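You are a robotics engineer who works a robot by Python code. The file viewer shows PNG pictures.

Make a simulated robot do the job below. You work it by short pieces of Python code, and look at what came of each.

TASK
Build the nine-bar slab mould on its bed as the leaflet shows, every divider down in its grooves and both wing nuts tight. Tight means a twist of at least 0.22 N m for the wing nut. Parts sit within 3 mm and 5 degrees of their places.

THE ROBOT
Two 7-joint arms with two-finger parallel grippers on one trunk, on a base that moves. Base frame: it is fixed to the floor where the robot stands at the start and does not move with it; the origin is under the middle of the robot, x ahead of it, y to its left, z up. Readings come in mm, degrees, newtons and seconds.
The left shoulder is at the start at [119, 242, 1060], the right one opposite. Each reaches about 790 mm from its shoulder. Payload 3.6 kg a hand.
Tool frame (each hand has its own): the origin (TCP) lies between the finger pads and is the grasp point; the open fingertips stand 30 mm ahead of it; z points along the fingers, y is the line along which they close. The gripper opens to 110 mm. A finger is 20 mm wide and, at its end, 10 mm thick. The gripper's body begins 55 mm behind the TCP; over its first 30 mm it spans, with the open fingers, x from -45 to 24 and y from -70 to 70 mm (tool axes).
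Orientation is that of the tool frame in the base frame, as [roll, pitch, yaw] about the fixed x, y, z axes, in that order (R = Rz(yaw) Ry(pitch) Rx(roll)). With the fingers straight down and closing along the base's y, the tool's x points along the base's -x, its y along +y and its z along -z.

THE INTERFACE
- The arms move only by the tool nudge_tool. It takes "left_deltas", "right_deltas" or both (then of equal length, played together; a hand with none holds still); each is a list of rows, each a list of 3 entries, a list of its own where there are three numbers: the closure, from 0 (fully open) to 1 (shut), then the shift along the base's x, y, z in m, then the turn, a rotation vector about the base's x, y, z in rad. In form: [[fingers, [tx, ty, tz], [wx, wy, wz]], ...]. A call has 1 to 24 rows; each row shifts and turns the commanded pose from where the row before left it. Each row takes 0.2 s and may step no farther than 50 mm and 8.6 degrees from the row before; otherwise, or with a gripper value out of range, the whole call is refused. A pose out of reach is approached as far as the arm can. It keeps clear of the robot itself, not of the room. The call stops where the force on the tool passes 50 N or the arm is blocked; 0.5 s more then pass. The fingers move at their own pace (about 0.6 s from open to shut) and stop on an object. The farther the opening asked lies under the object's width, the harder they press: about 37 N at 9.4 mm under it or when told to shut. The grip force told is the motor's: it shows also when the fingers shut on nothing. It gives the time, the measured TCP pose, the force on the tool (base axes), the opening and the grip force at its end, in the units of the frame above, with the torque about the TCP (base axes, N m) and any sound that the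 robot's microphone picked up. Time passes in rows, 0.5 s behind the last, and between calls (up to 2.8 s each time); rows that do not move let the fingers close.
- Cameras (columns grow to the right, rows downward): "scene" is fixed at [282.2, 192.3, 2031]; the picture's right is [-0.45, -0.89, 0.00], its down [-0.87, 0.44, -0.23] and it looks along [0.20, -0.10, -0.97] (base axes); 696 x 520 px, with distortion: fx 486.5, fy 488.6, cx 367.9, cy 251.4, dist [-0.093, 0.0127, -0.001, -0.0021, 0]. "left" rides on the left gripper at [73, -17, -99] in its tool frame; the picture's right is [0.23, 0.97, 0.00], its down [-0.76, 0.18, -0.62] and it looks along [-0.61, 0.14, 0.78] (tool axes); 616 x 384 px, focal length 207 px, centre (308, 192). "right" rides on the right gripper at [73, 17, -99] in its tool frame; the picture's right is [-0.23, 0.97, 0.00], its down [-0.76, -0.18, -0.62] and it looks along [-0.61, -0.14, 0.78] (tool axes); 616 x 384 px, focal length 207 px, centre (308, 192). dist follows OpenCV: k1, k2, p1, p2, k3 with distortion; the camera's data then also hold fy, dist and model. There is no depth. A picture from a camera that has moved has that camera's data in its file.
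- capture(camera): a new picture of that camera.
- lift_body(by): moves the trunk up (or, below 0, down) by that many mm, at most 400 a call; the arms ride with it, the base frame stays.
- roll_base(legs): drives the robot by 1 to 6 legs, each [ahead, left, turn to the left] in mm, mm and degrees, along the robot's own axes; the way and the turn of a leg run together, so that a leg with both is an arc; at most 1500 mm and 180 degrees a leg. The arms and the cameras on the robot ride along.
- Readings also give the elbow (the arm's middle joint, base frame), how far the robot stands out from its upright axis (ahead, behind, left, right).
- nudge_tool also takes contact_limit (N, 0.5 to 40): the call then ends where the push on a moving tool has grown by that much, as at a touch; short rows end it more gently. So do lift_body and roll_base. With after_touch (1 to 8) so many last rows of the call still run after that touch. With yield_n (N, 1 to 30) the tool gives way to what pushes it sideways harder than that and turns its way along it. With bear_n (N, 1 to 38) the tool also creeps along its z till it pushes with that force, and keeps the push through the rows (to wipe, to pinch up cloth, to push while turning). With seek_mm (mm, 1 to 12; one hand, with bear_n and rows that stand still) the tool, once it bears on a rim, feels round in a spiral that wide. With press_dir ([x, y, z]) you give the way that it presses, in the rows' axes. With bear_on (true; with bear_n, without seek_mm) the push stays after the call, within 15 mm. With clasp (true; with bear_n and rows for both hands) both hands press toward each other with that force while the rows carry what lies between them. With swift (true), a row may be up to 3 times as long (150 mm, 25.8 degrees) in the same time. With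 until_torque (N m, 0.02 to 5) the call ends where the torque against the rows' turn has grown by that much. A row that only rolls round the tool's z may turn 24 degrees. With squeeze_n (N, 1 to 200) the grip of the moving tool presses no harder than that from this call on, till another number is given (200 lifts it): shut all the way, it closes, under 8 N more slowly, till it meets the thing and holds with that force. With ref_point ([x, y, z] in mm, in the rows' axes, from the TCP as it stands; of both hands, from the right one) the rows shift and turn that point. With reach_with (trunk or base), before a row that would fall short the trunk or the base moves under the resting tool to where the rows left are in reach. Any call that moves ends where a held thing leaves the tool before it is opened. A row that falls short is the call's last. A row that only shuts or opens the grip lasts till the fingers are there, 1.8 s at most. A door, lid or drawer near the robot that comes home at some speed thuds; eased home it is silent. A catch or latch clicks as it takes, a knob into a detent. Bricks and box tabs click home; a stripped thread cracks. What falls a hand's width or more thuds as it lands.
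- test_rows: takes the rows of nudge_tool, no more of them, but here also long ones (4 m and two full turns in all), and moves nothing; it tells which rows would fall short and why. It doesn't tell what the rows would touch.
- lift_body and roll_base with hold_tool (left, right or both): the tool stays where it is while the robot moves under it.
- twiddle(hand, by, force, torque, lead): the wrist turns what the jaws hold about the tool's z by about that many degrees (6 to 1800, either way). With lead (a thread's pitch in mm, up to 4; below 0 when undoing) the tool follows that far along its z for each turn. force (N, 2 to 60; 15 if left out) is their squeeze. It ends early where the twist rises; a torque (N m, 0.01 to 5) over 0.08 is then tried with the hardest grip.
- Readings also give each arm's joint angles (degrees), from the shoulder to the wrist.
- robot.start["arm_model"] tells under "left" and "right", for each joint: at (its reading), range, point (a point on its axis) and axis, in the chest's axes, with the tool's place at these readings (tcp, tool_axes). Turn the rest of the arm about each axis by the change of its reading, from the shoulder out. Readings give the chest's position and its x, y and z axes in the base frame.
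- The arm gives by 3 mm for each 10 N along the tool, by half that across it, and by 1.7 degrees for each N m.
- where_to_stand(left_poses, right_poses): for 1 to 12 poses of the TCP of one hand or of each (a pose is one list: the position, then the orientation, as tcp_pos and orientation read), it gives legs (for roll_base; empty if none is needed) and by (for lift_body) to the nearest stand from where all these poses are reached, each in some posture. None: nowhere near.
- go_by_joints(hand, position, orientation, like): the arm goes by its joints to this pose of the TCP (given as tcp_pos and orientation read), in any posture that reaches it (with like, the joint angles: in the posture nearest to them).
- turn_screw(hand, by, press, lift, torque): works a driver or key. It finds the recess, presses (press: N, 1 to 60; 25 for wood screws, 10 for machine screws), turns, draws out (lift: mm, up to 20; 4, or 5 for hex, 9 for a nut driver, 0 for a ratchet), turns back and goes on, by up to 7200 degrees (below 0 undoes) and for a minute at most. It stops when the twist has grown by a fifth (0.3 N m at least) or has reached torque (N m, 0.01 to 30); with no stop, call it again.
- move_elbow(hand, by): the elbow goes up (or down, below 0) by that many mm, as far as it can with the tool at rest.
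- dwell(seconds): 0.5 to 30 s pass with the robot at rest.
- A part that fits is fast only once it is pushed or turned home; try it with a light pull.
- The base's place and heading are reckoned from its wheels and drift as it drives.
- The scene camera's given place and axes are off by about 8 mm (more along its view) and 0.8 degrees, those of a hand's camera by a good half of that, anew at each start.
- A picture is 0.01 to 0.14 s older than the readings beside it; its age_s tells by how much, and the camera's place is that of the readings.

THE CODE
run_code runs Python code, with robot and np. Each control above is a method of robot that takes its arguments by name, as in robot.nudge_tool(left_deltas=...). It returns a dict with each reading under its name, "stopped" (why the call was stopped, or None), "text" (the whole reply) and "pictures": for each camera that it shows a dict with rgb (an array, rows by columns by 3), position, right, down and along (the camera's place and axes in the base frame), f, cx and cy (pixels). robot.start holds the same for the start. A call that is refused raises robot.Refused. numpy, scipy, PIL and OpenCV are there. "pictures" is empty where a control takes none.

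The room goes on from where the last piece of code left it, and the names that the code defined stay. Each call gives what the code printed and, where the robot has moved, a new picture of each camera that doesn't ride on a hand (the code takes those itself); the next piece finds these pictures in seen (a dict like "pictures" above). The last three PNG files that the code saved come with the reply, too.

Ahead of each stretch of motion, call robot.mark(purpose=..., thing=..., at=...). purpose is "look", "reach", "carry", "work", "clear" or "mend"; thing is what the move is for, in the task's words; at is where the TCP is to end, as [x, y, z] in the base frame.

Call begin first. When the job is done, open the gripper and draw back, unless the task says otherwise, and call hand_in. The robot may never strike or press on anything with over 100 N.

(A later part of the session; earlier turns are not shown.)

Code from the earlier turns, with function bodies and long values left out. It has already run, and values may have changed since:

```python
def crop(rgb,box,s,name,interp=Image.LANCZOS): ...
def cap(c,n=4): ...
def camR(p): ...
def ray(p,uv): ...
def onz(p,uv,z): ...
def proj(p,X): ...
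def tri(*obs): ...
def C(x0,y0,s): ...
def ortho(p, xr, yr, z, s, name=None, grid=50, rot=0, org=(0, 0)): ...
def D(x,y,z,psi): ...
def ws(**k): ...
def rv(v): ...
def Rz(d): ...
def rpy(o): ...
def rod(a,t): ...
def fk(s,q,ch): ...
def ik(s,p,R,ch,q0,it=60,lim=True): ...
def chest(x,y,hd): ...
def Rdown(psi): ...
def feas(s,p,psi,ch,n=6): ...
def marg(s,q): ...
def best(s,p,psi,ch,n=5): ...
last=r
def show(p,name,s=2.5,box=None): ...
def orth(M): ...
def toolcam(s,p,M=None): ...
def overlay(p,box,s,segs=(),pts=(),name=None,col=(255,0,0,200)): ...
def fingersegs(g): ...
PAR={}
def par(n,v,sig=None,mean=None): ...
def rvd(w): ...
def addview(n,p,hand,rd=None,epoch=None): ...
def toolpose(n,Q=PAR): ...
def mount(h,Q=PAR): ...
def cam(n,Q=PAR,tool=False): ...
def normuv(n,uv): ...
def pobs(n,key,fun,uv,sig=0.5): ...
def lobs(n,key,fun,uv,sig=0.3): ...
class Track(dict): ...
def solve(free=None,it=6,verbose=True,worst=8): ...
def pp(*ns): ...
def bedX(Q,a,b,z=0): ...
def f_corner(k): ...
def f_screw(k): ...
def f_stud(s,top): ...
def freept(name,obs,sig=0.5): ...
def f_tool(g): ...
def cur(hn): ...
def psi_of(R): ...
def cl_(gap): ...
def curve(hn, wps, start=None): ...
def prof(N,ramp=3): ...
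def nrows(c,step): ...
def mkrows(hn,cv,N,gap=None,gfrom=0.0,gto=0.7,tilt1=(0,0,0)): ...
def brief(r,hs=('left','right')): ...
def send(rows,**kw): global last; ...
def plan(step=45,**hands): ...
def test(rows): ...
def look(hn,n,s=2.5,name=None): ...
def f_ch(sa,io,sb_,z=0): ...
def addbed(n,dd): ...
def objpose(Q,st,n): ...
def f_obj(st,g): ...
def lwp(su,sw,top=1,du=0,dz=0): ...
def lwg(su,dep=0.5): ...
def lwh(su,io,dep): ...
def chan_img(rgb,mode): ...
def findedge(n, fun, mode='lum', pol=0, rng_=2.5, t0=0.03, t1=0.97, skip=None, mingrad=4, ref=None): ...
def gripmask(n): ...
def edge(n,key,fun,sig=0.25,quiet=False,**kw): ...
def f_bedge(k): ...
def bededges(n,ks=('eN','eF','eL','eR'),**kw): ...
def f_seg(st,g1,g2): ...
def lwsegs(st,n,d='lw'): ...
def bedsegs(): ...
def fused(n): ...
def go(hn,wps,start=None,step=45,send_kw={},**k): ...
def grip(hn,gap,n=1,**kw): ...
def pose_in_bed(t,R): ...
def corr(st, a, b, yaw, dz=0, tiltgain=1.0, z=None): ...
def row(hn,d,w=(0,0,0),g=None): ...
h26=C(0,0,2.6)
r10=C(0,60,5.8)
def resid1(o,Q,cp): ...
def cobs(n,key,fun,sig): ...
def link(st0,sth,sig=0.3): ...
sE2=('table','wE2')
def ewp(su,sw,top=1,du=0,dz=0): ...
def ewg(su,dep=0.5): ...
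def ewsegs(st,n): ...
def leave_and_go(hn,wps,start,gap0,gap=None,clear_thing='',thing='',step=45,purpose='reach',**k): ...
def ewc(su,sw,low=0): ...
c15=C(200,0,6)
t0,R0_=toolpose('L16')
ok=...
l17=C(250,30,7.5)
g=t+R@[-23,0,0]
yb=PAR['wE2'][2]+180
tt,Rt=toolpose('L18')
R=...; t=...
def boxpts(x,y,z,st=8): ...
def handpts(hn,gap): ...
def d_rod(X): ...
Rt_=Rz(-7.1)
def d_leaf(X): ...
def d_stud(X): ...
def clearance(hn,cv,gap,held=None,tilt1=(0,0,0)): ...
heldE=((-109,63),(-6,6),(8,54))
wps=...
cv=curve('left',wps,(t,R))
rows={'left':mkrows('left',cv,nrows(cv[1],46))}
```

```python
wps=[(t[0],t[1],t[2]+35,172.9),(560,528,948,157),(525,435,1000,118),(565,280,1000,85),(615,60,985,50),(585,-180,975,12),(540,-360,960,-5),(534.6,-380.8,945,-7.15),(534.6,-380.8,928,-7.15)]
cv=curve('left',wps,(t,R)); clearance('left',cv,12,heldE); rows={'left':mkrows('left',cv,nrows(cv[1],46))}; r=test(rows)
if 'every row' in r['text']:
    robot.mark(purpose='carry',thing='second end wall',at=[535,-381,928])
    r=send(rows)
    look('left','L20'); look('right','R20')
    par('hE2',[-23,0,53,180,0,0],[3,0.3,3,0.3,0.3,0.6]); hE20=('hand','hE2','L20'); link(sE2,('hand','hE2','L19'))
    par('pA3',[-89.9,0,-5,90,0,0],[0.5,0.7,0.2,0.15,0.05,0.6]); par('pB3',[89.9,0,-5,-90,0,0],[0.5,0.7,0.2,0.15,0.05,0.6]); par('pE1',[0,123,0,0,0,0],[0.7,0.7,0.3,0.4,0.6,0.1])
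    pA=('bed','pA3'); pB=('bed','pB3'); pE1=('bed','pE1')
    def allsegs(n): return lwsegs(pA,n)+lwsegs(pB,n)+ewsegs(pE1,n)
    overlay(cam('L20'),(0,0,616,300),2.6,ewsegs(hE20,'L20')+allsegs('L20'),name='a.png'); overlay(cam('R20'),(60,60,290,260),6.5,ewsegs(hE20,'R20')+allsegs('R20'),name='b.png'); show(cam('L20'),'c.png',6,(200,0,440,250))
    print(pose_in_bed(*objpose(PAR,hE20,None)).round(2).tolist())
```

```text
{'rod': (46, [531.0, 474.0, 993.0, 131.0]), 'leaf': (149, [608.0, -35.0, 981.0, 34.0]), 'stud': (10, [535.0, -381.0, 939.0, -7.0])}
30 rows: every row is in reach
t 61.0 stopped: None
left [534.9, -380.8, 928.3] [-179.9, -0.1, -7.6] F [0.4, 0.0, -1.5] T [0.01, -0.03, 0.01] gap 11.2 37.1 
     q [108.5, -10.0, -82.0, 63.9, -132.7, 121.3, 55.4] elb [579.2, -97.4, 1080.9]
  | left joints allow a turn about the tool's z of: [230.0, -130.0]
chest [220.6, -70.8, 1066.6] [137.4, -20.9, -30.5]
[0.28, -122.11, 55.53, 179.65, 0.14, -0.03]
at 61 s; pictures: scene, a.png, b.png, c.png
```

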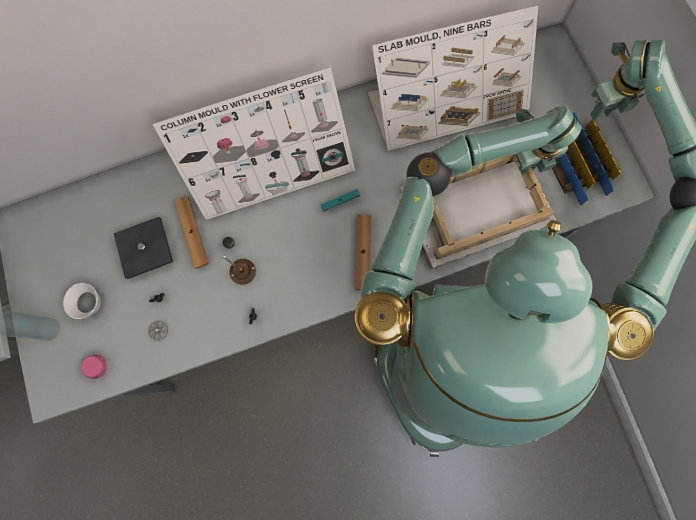

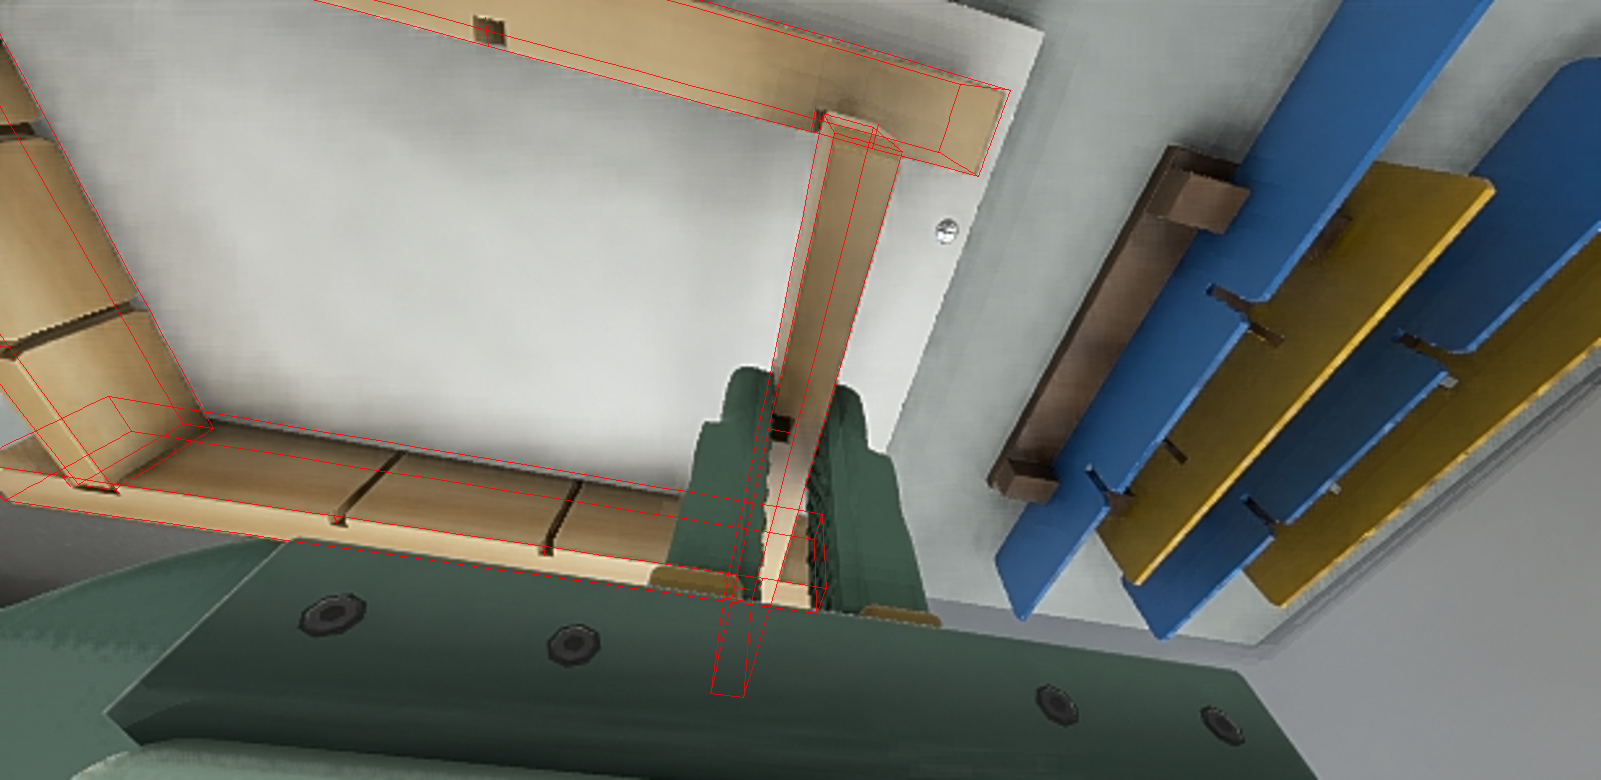

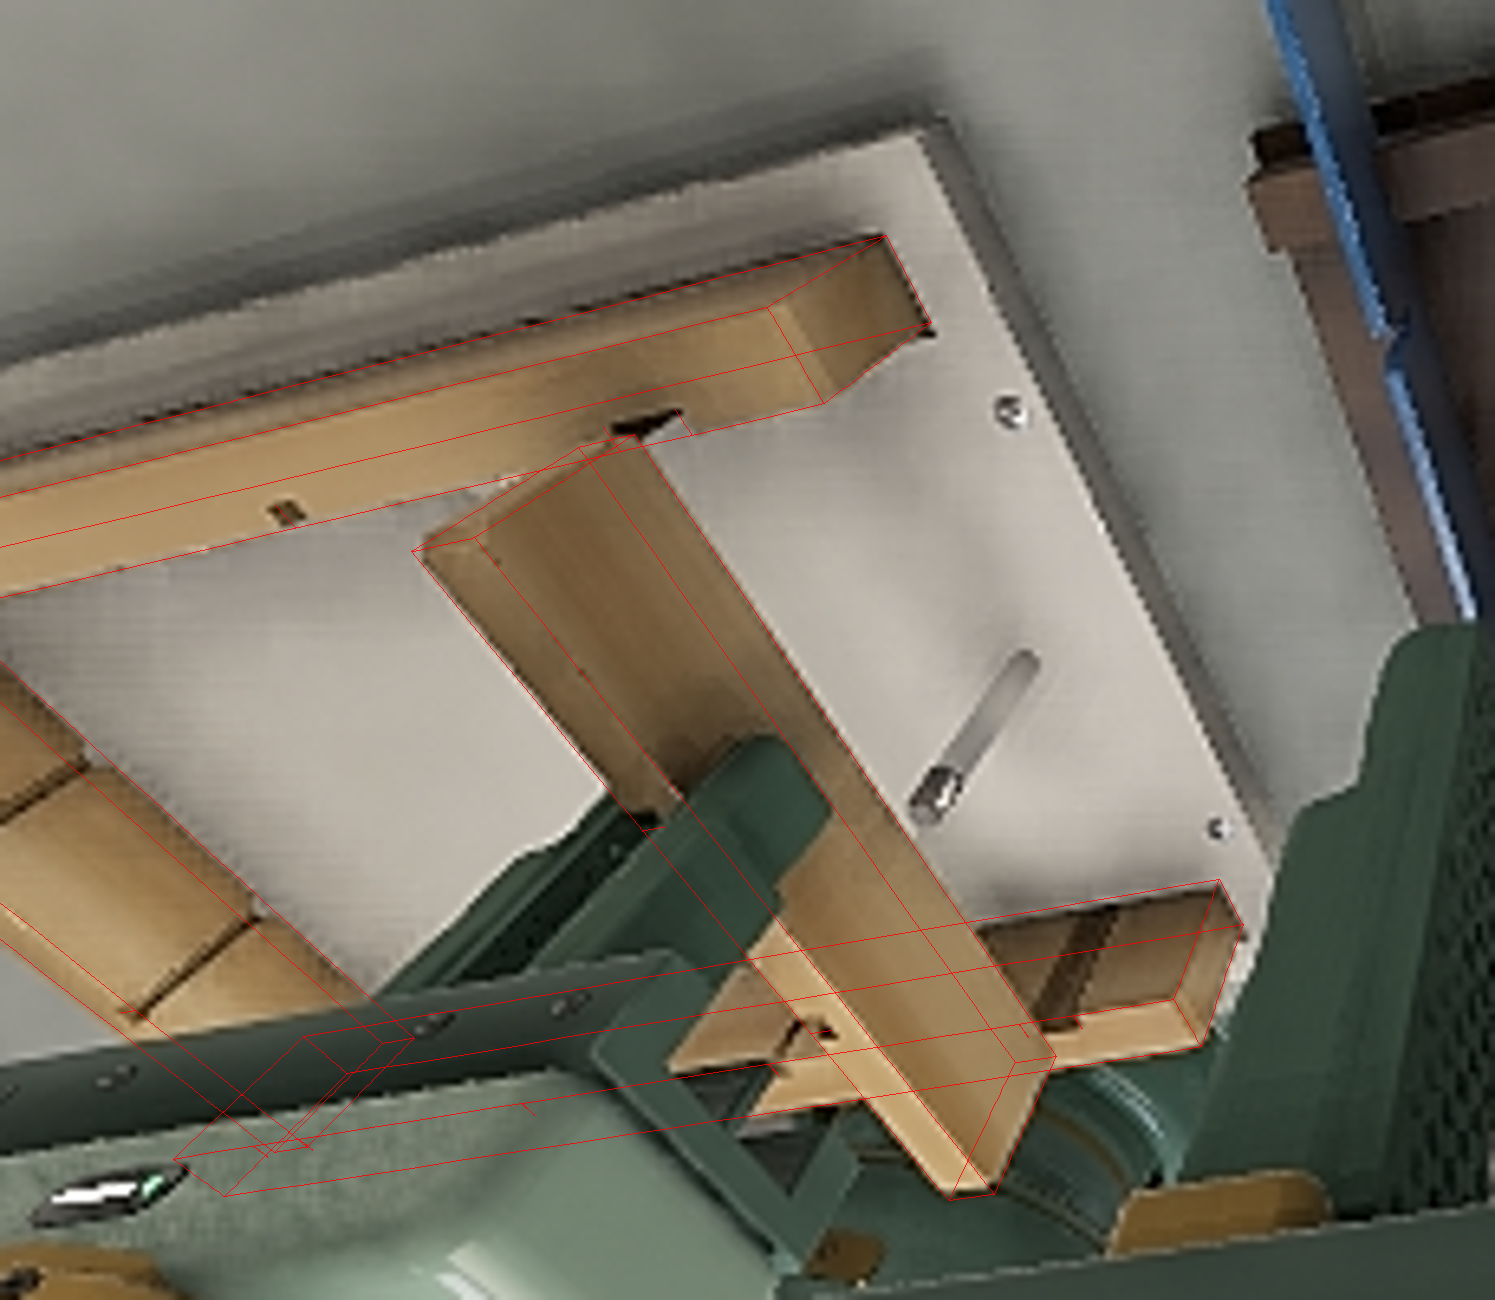

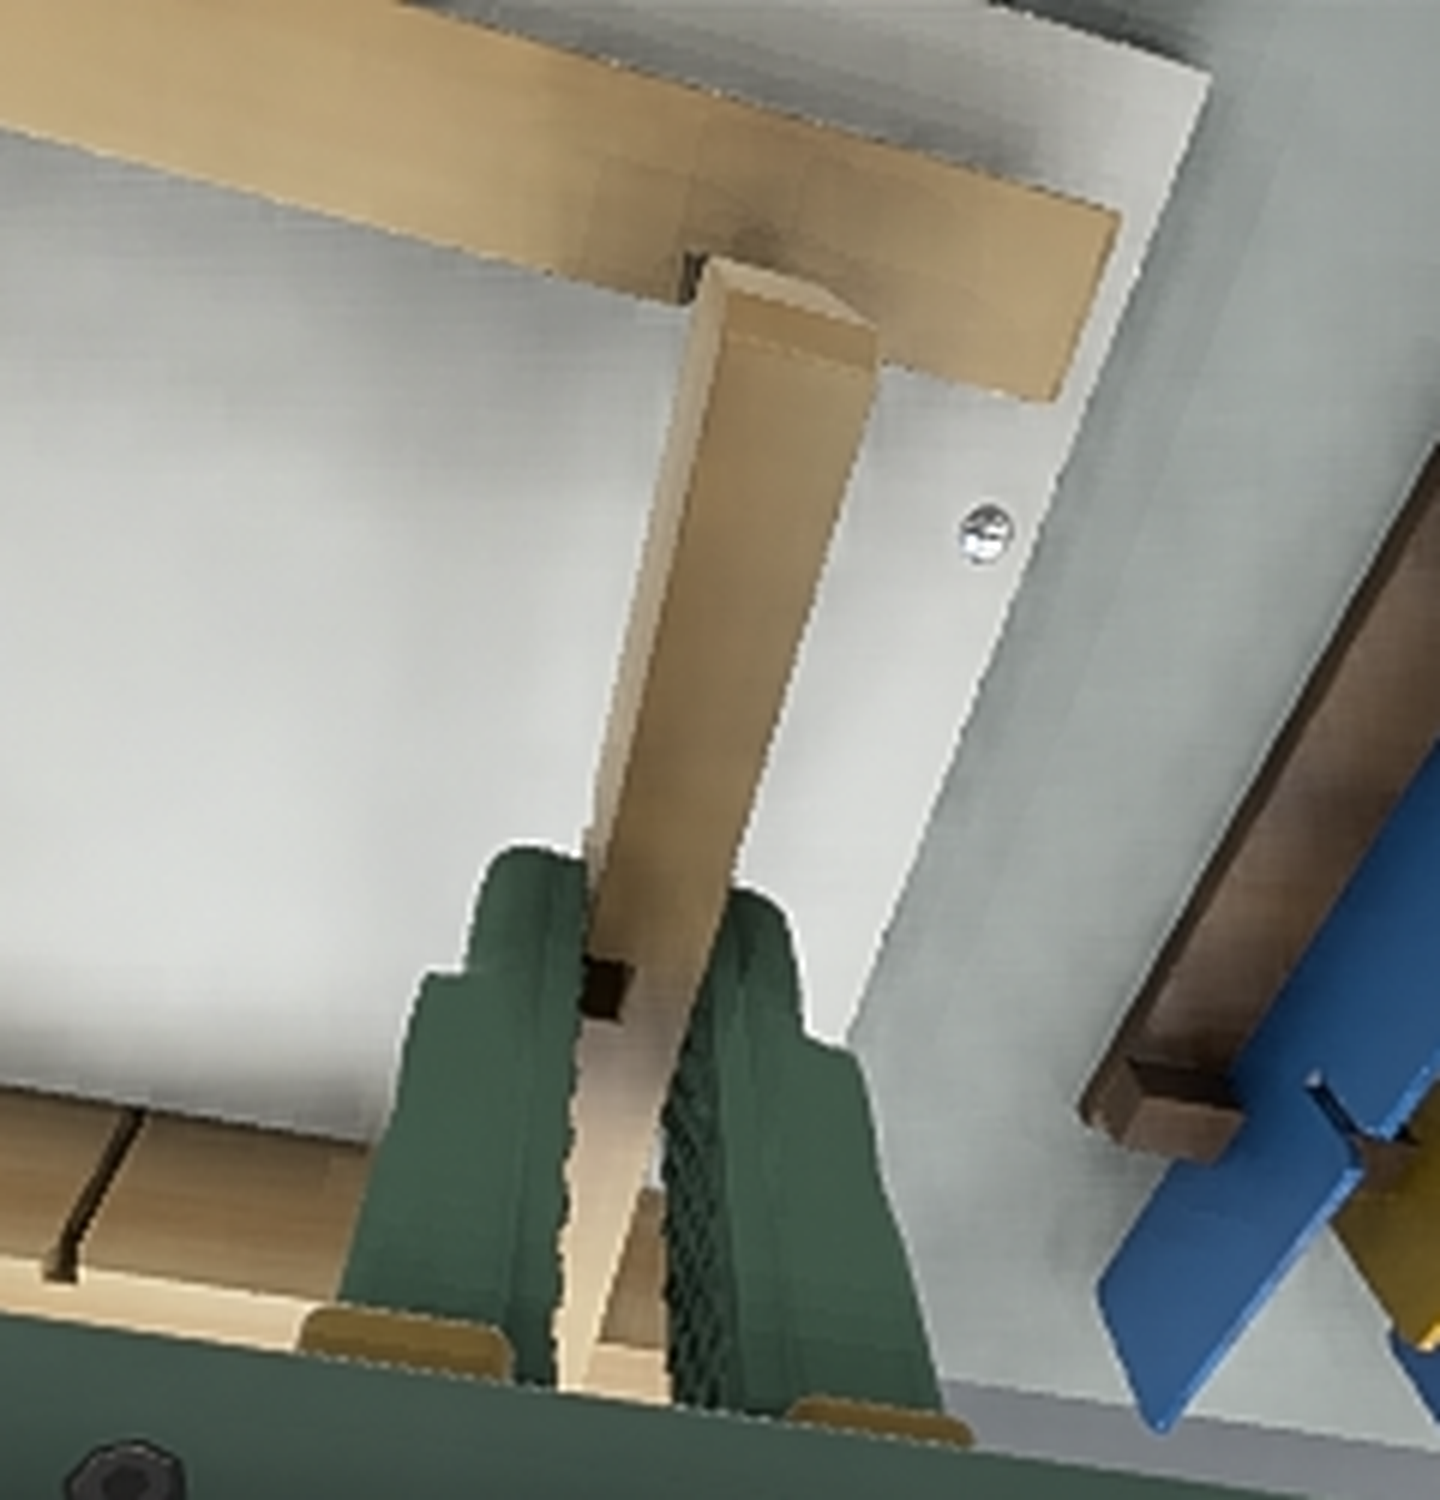

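```python
r20=C(60,60,6.5)
addbed('L20',dict(sFR=c15(987,535),cFR=c15(1213,73))); bededges('L20',('eR',)); edge('L20','eF',f_bedge('eF'),ref=np.array([-1.,0,0]),t1=0.99)
for key,g,uv,sg in [('g2',lwg(1),h26(490,31),.5),('hi1',lwh(1,0,1),c15(686,254),.6),('hi0',lwh(1,0,0),c15(678,305),.6)]: pobs('L20','B'+key,f_obj(pB,g),uv,sg)
pobs('L20','Ag1',f_obj(pA,lwg(-1)),c15(63,1268),.6); pobs('L20','Ag2',f_obj(pA,lwg(1)),h26(338,520),.7)
edge('L20','Bg',f_seg(pB,lwp(-1,-1),lwp(1,-1)),mode='wood',ref=np.array([1.,0,0]),t0=0.2,t1=0.85)
edge('L20','Bo',f_seg(pB,lwp(-1,1),lwp(1,1)),mode='wood',ref=np.array([-1.,0,0]),t0=0.1,t1=0.97)
edge('L20','Ao',f_seg(pA,lwp(-1,1),lwp(1,1)),mode='wood',ref=np.array([1.,0,0]),t0=0.65,t1=0.97)
for key,g,uv,sg in [('g1',ewg(-1,1),c15(628,993),.6),('c1',ewc(-1,-1),c15(720,328),.7),('c2',ewc(-1,1),c15(877,372),.7),('c3',ewc(-1,-1,1),c15(725,287),.7),('c4',ewc(-1,1,1),c15(882,328),.7)]: pobs('L20','E2'+key,f_obj(hE20,g),uv,sg)
edge('L20','E2o',f_seg(hE20,ewp(-1,1),ewp(1,1)),mode='wood',ref=np.array([0,1.,0]),t0=0.05,t1=0.28)
edge('L20','E2gb',f_seg(hE20,ewp(-1,-1,0),ewp(1,-1,0)),mode='wood',ref=np.array([0,-1.,0]),t0=0.08,t1=0.33,sig=0.5)
addbed('R20',dict(sFR=r20(1011,412),sNR=r20(1219,828),bR=r20(1027,660),tR=r20(926,810),cFR=r20(917,128))); bededges('R20',('eF','eR'))
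pobs('R20','Bg2',f_obj(pB,lwg(1)),r20(288,513),.5); pobs('R20','Aho1',f_obj(pA,lwh(-1,1,1)),r20(1084,1025),.6); pobs('R20','E2g2',f_obj(hE20,ewg(1)),r20(820,1030),.6)
edge('R20','E2ob',f_seg(hE20,ewp(-1,1,0),ewp(1,1,0)),mode='wood',ref=np.array([0,0,1.]),t0=0.05,t1=0.7,sig=0.4)
edge('R20','E2g',f_seg(hE20,ewp(-1,-1),ewp(1,-1)),mode='wood',ref=np.array([0,-1.,0]),t0=0.04,t1=0.27)
edge('R20','Bg',f_seg(pB,lwp(-1,-1),lwp(1,-1)),mode='wood',ref=np.array([1.,0,0]),t0=0.45,t1=0.8)
# the view without the left hand
addbed('R17',dict(cFR=r10(1169,114),sFR=r10(1253,367),sNR=r10(1439,739),tR=r10(1176,722),bR=r10(1267,589),tL=r10(252,892))); bededges('R17',('eF','eR'))
for key,st,g,uv,sg in [('Bg1',pB,lwg(-1),(324,521),.5),('Bg2',pB,lwg(1),(607,457),.5),('Bhi1',pB,lwh(1,0,1),(893,377),.6),('Ag1',pA,lwg(-1),(1042,951),.6),('Ag2',pA,lwg(1),(826,988),.6),('Aho1',pA,lwh(-1,1,1),(1318,915),.6),('Ahi1',pA,lwh(-1,0,1),(1270,923),.6),('E1g2',pE1,ewg(1),(288,762),.6),('E1g1',pE1,ewg(-1),(466,902),.6)]:
    pobs('R17',key,f_obj(st,g),r10(*uv),sg)
edge('R17','Bg',f_seg(pB,lwp(-1,-1),lwp(1,-1)),mode='wood',ref=np.array([1.,0,0]),t0=0.42,skip=lambda t:0.85<t<0.92)
edge('R17','Ao',f_seg(pA,lwp(-1,1),lwp(1,1)),mode='wood',ref=np.array([1.,0,0]))
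edge('R17','E1o',f_seg(pE1,ewp(-1,1),ewp(1,1)),mode='wood',ref=np.array([0,-1.,0]),t0=0.1,t1=0.9)
edge('R17','E1gb',f_seg(pE1,ewp(-1,-1,0),ewp(1,-1,0)),mode='wood',ref=np.array([0,0,1.]),t0=0.1,t1=0.85,sig=0.4)
solve(worst=5); pp('hE2','pA3','pB3','pE1','v_L20'); print(pose_in_bed(*objpose(PAR,hE20,None)).round(2).tolist())
print('housings',[(Rz(-PAR['bed'][3])@(f_obj(st,lambda Q:(su*(Q['lw'][4]+Q['lw'][5])/2,-Q['lw'][1]+Q['lw'][6],Q['lw'][2]))(PAR,0)[0]-PAR['bed'][:3])).round(2).tolist() for st,su in ((pA,-1),(pB,1))])
```

```text
L20 eR pts 229/297 sd 0.20 off [-0.34, -0.45]
L20 eF pts 28/28 sd 0.20 off [1.05, 1.24]
L20 Bg pts 240/253 sd 0.20 off [0.01, 0.17]
L20 Bo pts 135/135 sd 0.21 off [0.99, 1.04]
L20 Ao pts 110/162 sd 0.22 off [-0.41, -0.51]
L20 E2o pts 103/111 sd 0.20 off [-0.45, -0.23]
L20 E2gb pts 92/92 sd 0.20 off [-0.37, -0.35]
R20 eF pts 280/280 sd 0.39 off [-0.35, -0.3]
R20 eR pts 168/192 sd 0.20 off [0.1, 0.08]
R20 E2ob pts 116/116 sd 0.20 off [-0.26, -0.18]
R20 E2g pts 55/55 sd 0.20 off [-0.47, -0.55]
R20 Bg pts 98/105 sd 0.20 off [-0.27, -0.42]
R17 eF pts 280/280 sd 0.36 off [-0.21, -0.3]
R17 eR pts 171/192 sd 0.20 off [0.27, 0.34]
R17 Bg pts 142/168 sd 0.20 off [-0.4, -0.25]
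R17 Ao pts 167/205 sd 0.23 off [0.01, 0.04]
R17 E1o pts 141/141 sd 0.20 off [-0.2, -0.16]
R17 E1gb pts 101/115 sd 0.20 off [-0.18, -0.04]
n 878 rms z 0.56
   ('L1', 'tip2') [-0.85, -2.05]
   ('L15', 'Ag1') [0.18, 1.45]
   ('L15', 'bR') [-1.0, -1.32]
   ('L15', 'E1g1') [-2.54, -0.05]
   ('R11', 'cFR') [-0.78, 0.15]
hE2 [-22.32, 0.2, 53.0, 180.05, 0.05, -0.28] +- [0.28, 0.2, 0.99, 0.16, 0.22, 0.3]
pA3 [-90.04, -0.75, -5.01, 90.11, 0.02, 0.15] +- [0.39, 0.39, 0.19, 0.11, 0.05, 0.48]
pB3 [90.09, -0.62, -5.05, -90.11, 0.01, 0.23] +- [0.37, 0.27, 0.18, 0.07, 0.05, 0.43]
pE1 [-0.4, 123.45, 0.18, -0.02, -0.02, -0.0] +- [0.49, 0.55, 0.27, 0.31, 0.56, 0.1]
v_L20 [0.32, -0.24, 0.22, -0.03, -0.03, 0.02] +- [0.19, 0.22, 0.25, 0.05, 0.05, 0.04]
[1.4, -122.52, 55.83, 179.73, 0.16, 0.22]
housings [[-85.65, -123.81, 45.14], [86.02, -123.67, 45.14]]
at 61 s; pictures: none, as the robot has not moved
```

```python
d,w=corr(hE20,0.15,-123.7,180.0,dz=-5,tiltgain=0.8); print(d,np.degrees(w).round(2).tolist())
robot.mark(purpose='carry',thing='second end wall',at=[534,-382,872])
z0=last['left_tcp_pos'][2]
r=send({'left':[row('left',d,w)]+[row('left',[0,0,-3])]*3+[row('left',[0,0,-5])]*7+[row('left',[0,0,-3])]*4},contact_limit=12)
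print('sank',z0-last['left_tcp_pos'][2])
look('left','L21'); look('right','R21'); hE21=('hand','hE2','L21')
print(pose_in_bed(*objpose(PAR,hE21,None)).round(2).tolist())
show(cam('L21'),'a.png',6,(200,0,440,250)); show(cam('R21'),'b.png',6.5,(60,60,290,260))
```

```text
[-1.5 -0.8 -4.9] [-0.15, -0.16, 0.27]
t 64.7 stopped: stopped in row 15 (left hand): the force on the tool changed by as much as was asked; the commanded pose now lies on the row's line, as far along as the tool got
left [533.1, -382.3, 873.8] [179.9, -0.1, -7.0] F [0.5, -0.2, -0.4] T [0.03, 0.0, -0.01] gap 11.2 37.3 
     q [102.0, -9.8, -82.9, 65.6, -136.5, 117.3, 59.0] elb [583.0, -96.5, 1039.2]
  | left joints allow a turn about the tool's z of: [240.0, -120.0]
  | stopped in row 15 (left hand): the force on the tool changed by as much as was asked; the commanded pose now lies on the row's line, as far along as the tool got
chest [223.4, -72.6, 1063.6] [137.4, -20.9, -30.5]
sank 54.5
[-1.19, -124.5, 1.08, -179.78, 0.0, 0.18]
at 65 s; pictures: scene, a.png, b.png
```

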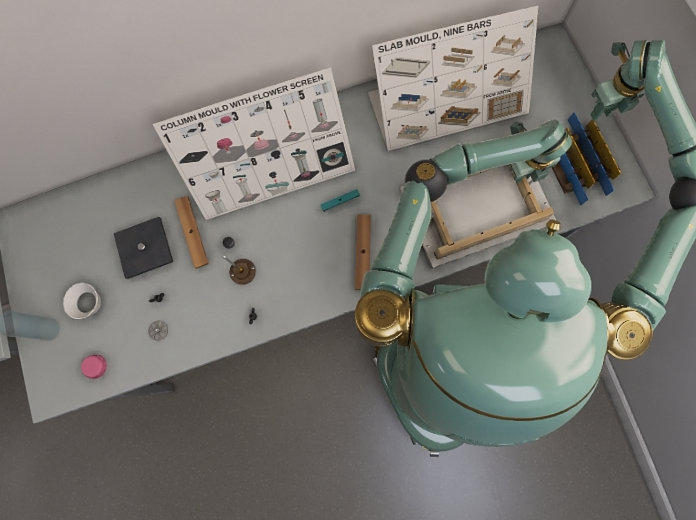

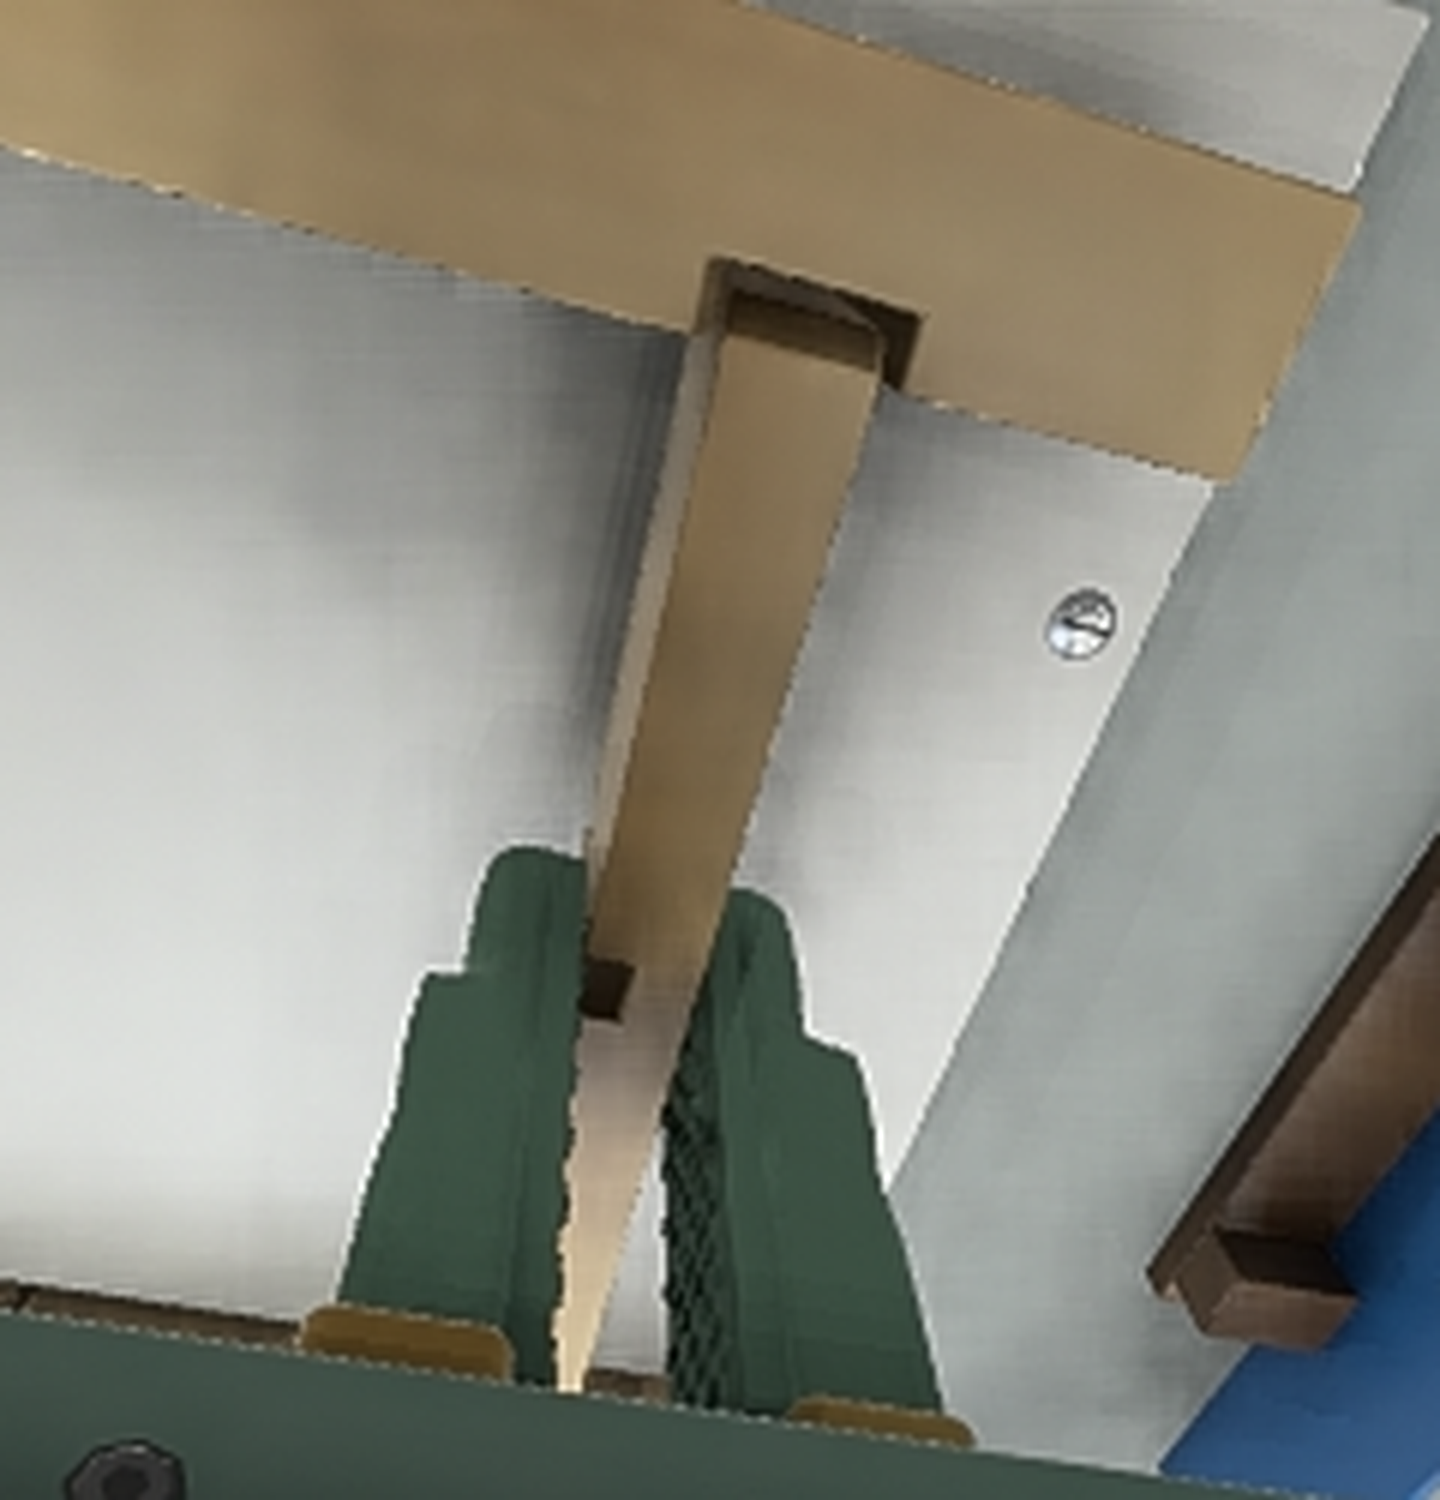

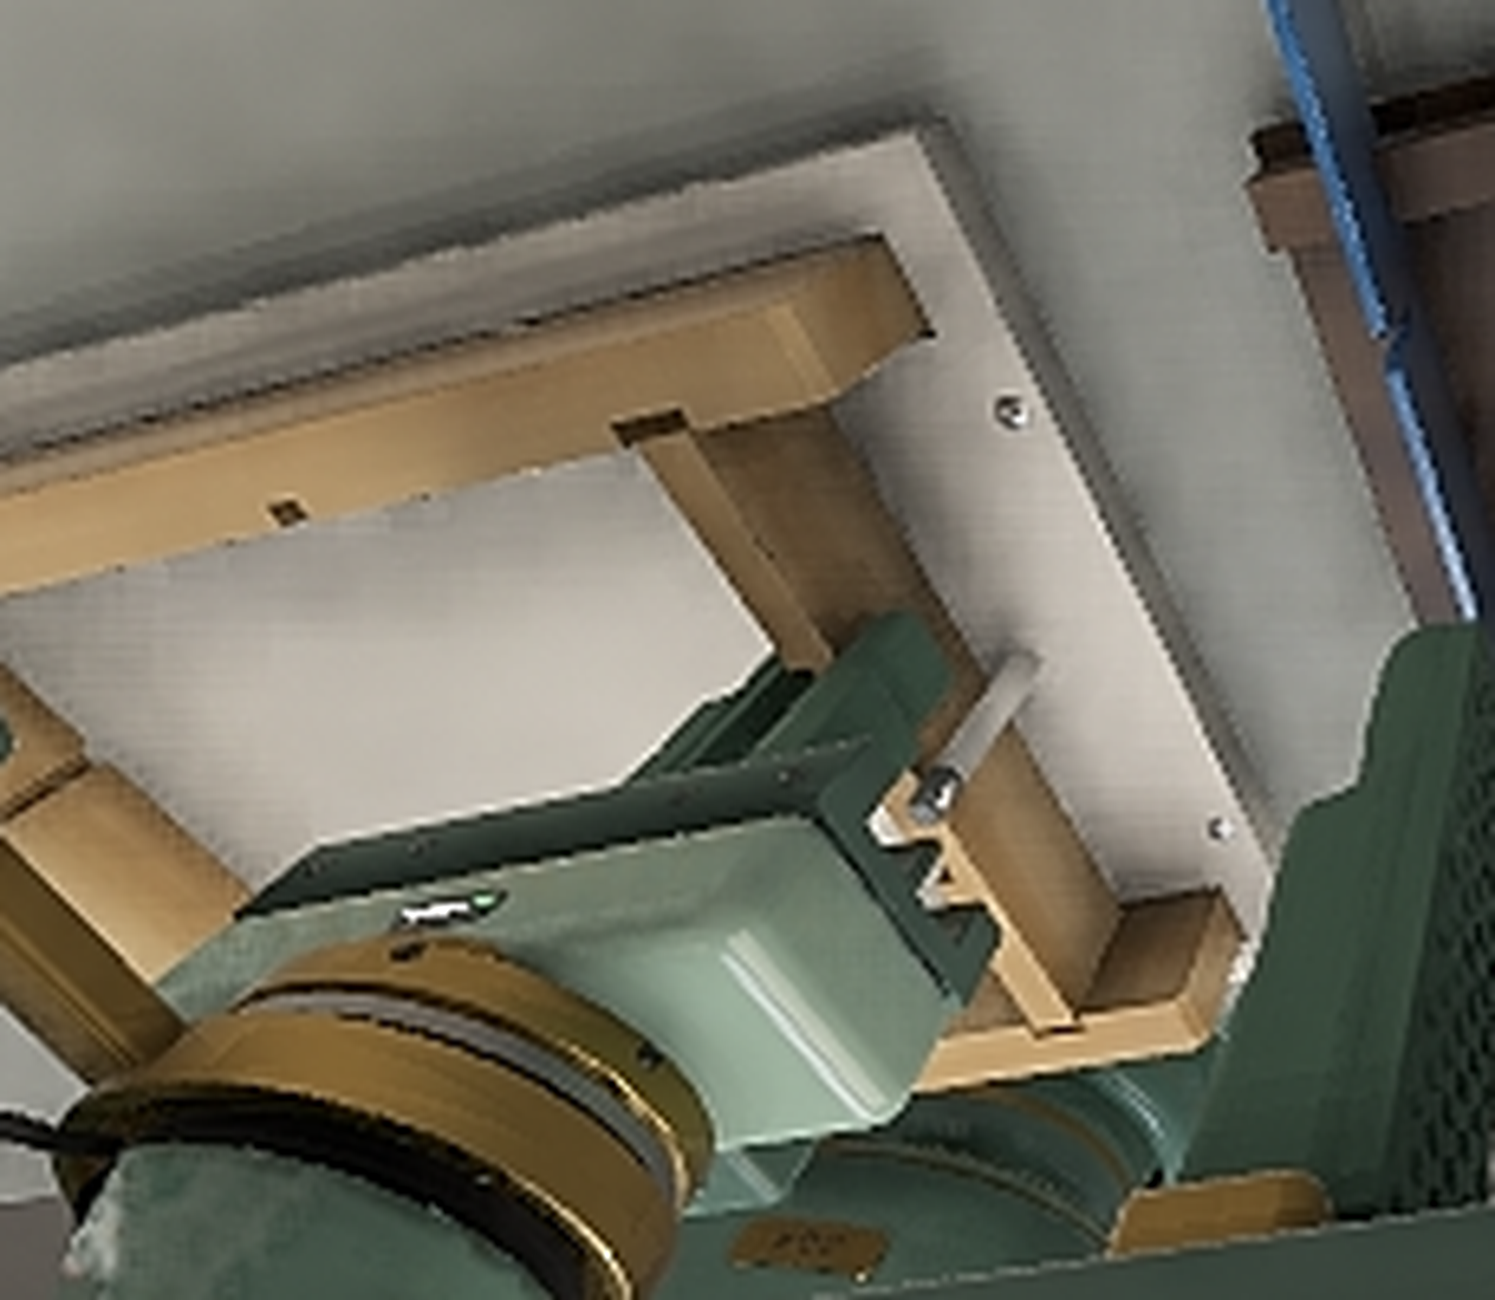

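```python
show(cam('R17'),'a.png',7,(230,0,410,220)); show(cam('L20'),'b.png',6,(370,0,616,255)); show(cam('L1'),'c.png',10,(0,35,130,185))
```

```text
at 65 s; pictures: a.png, b.png, c.png
```

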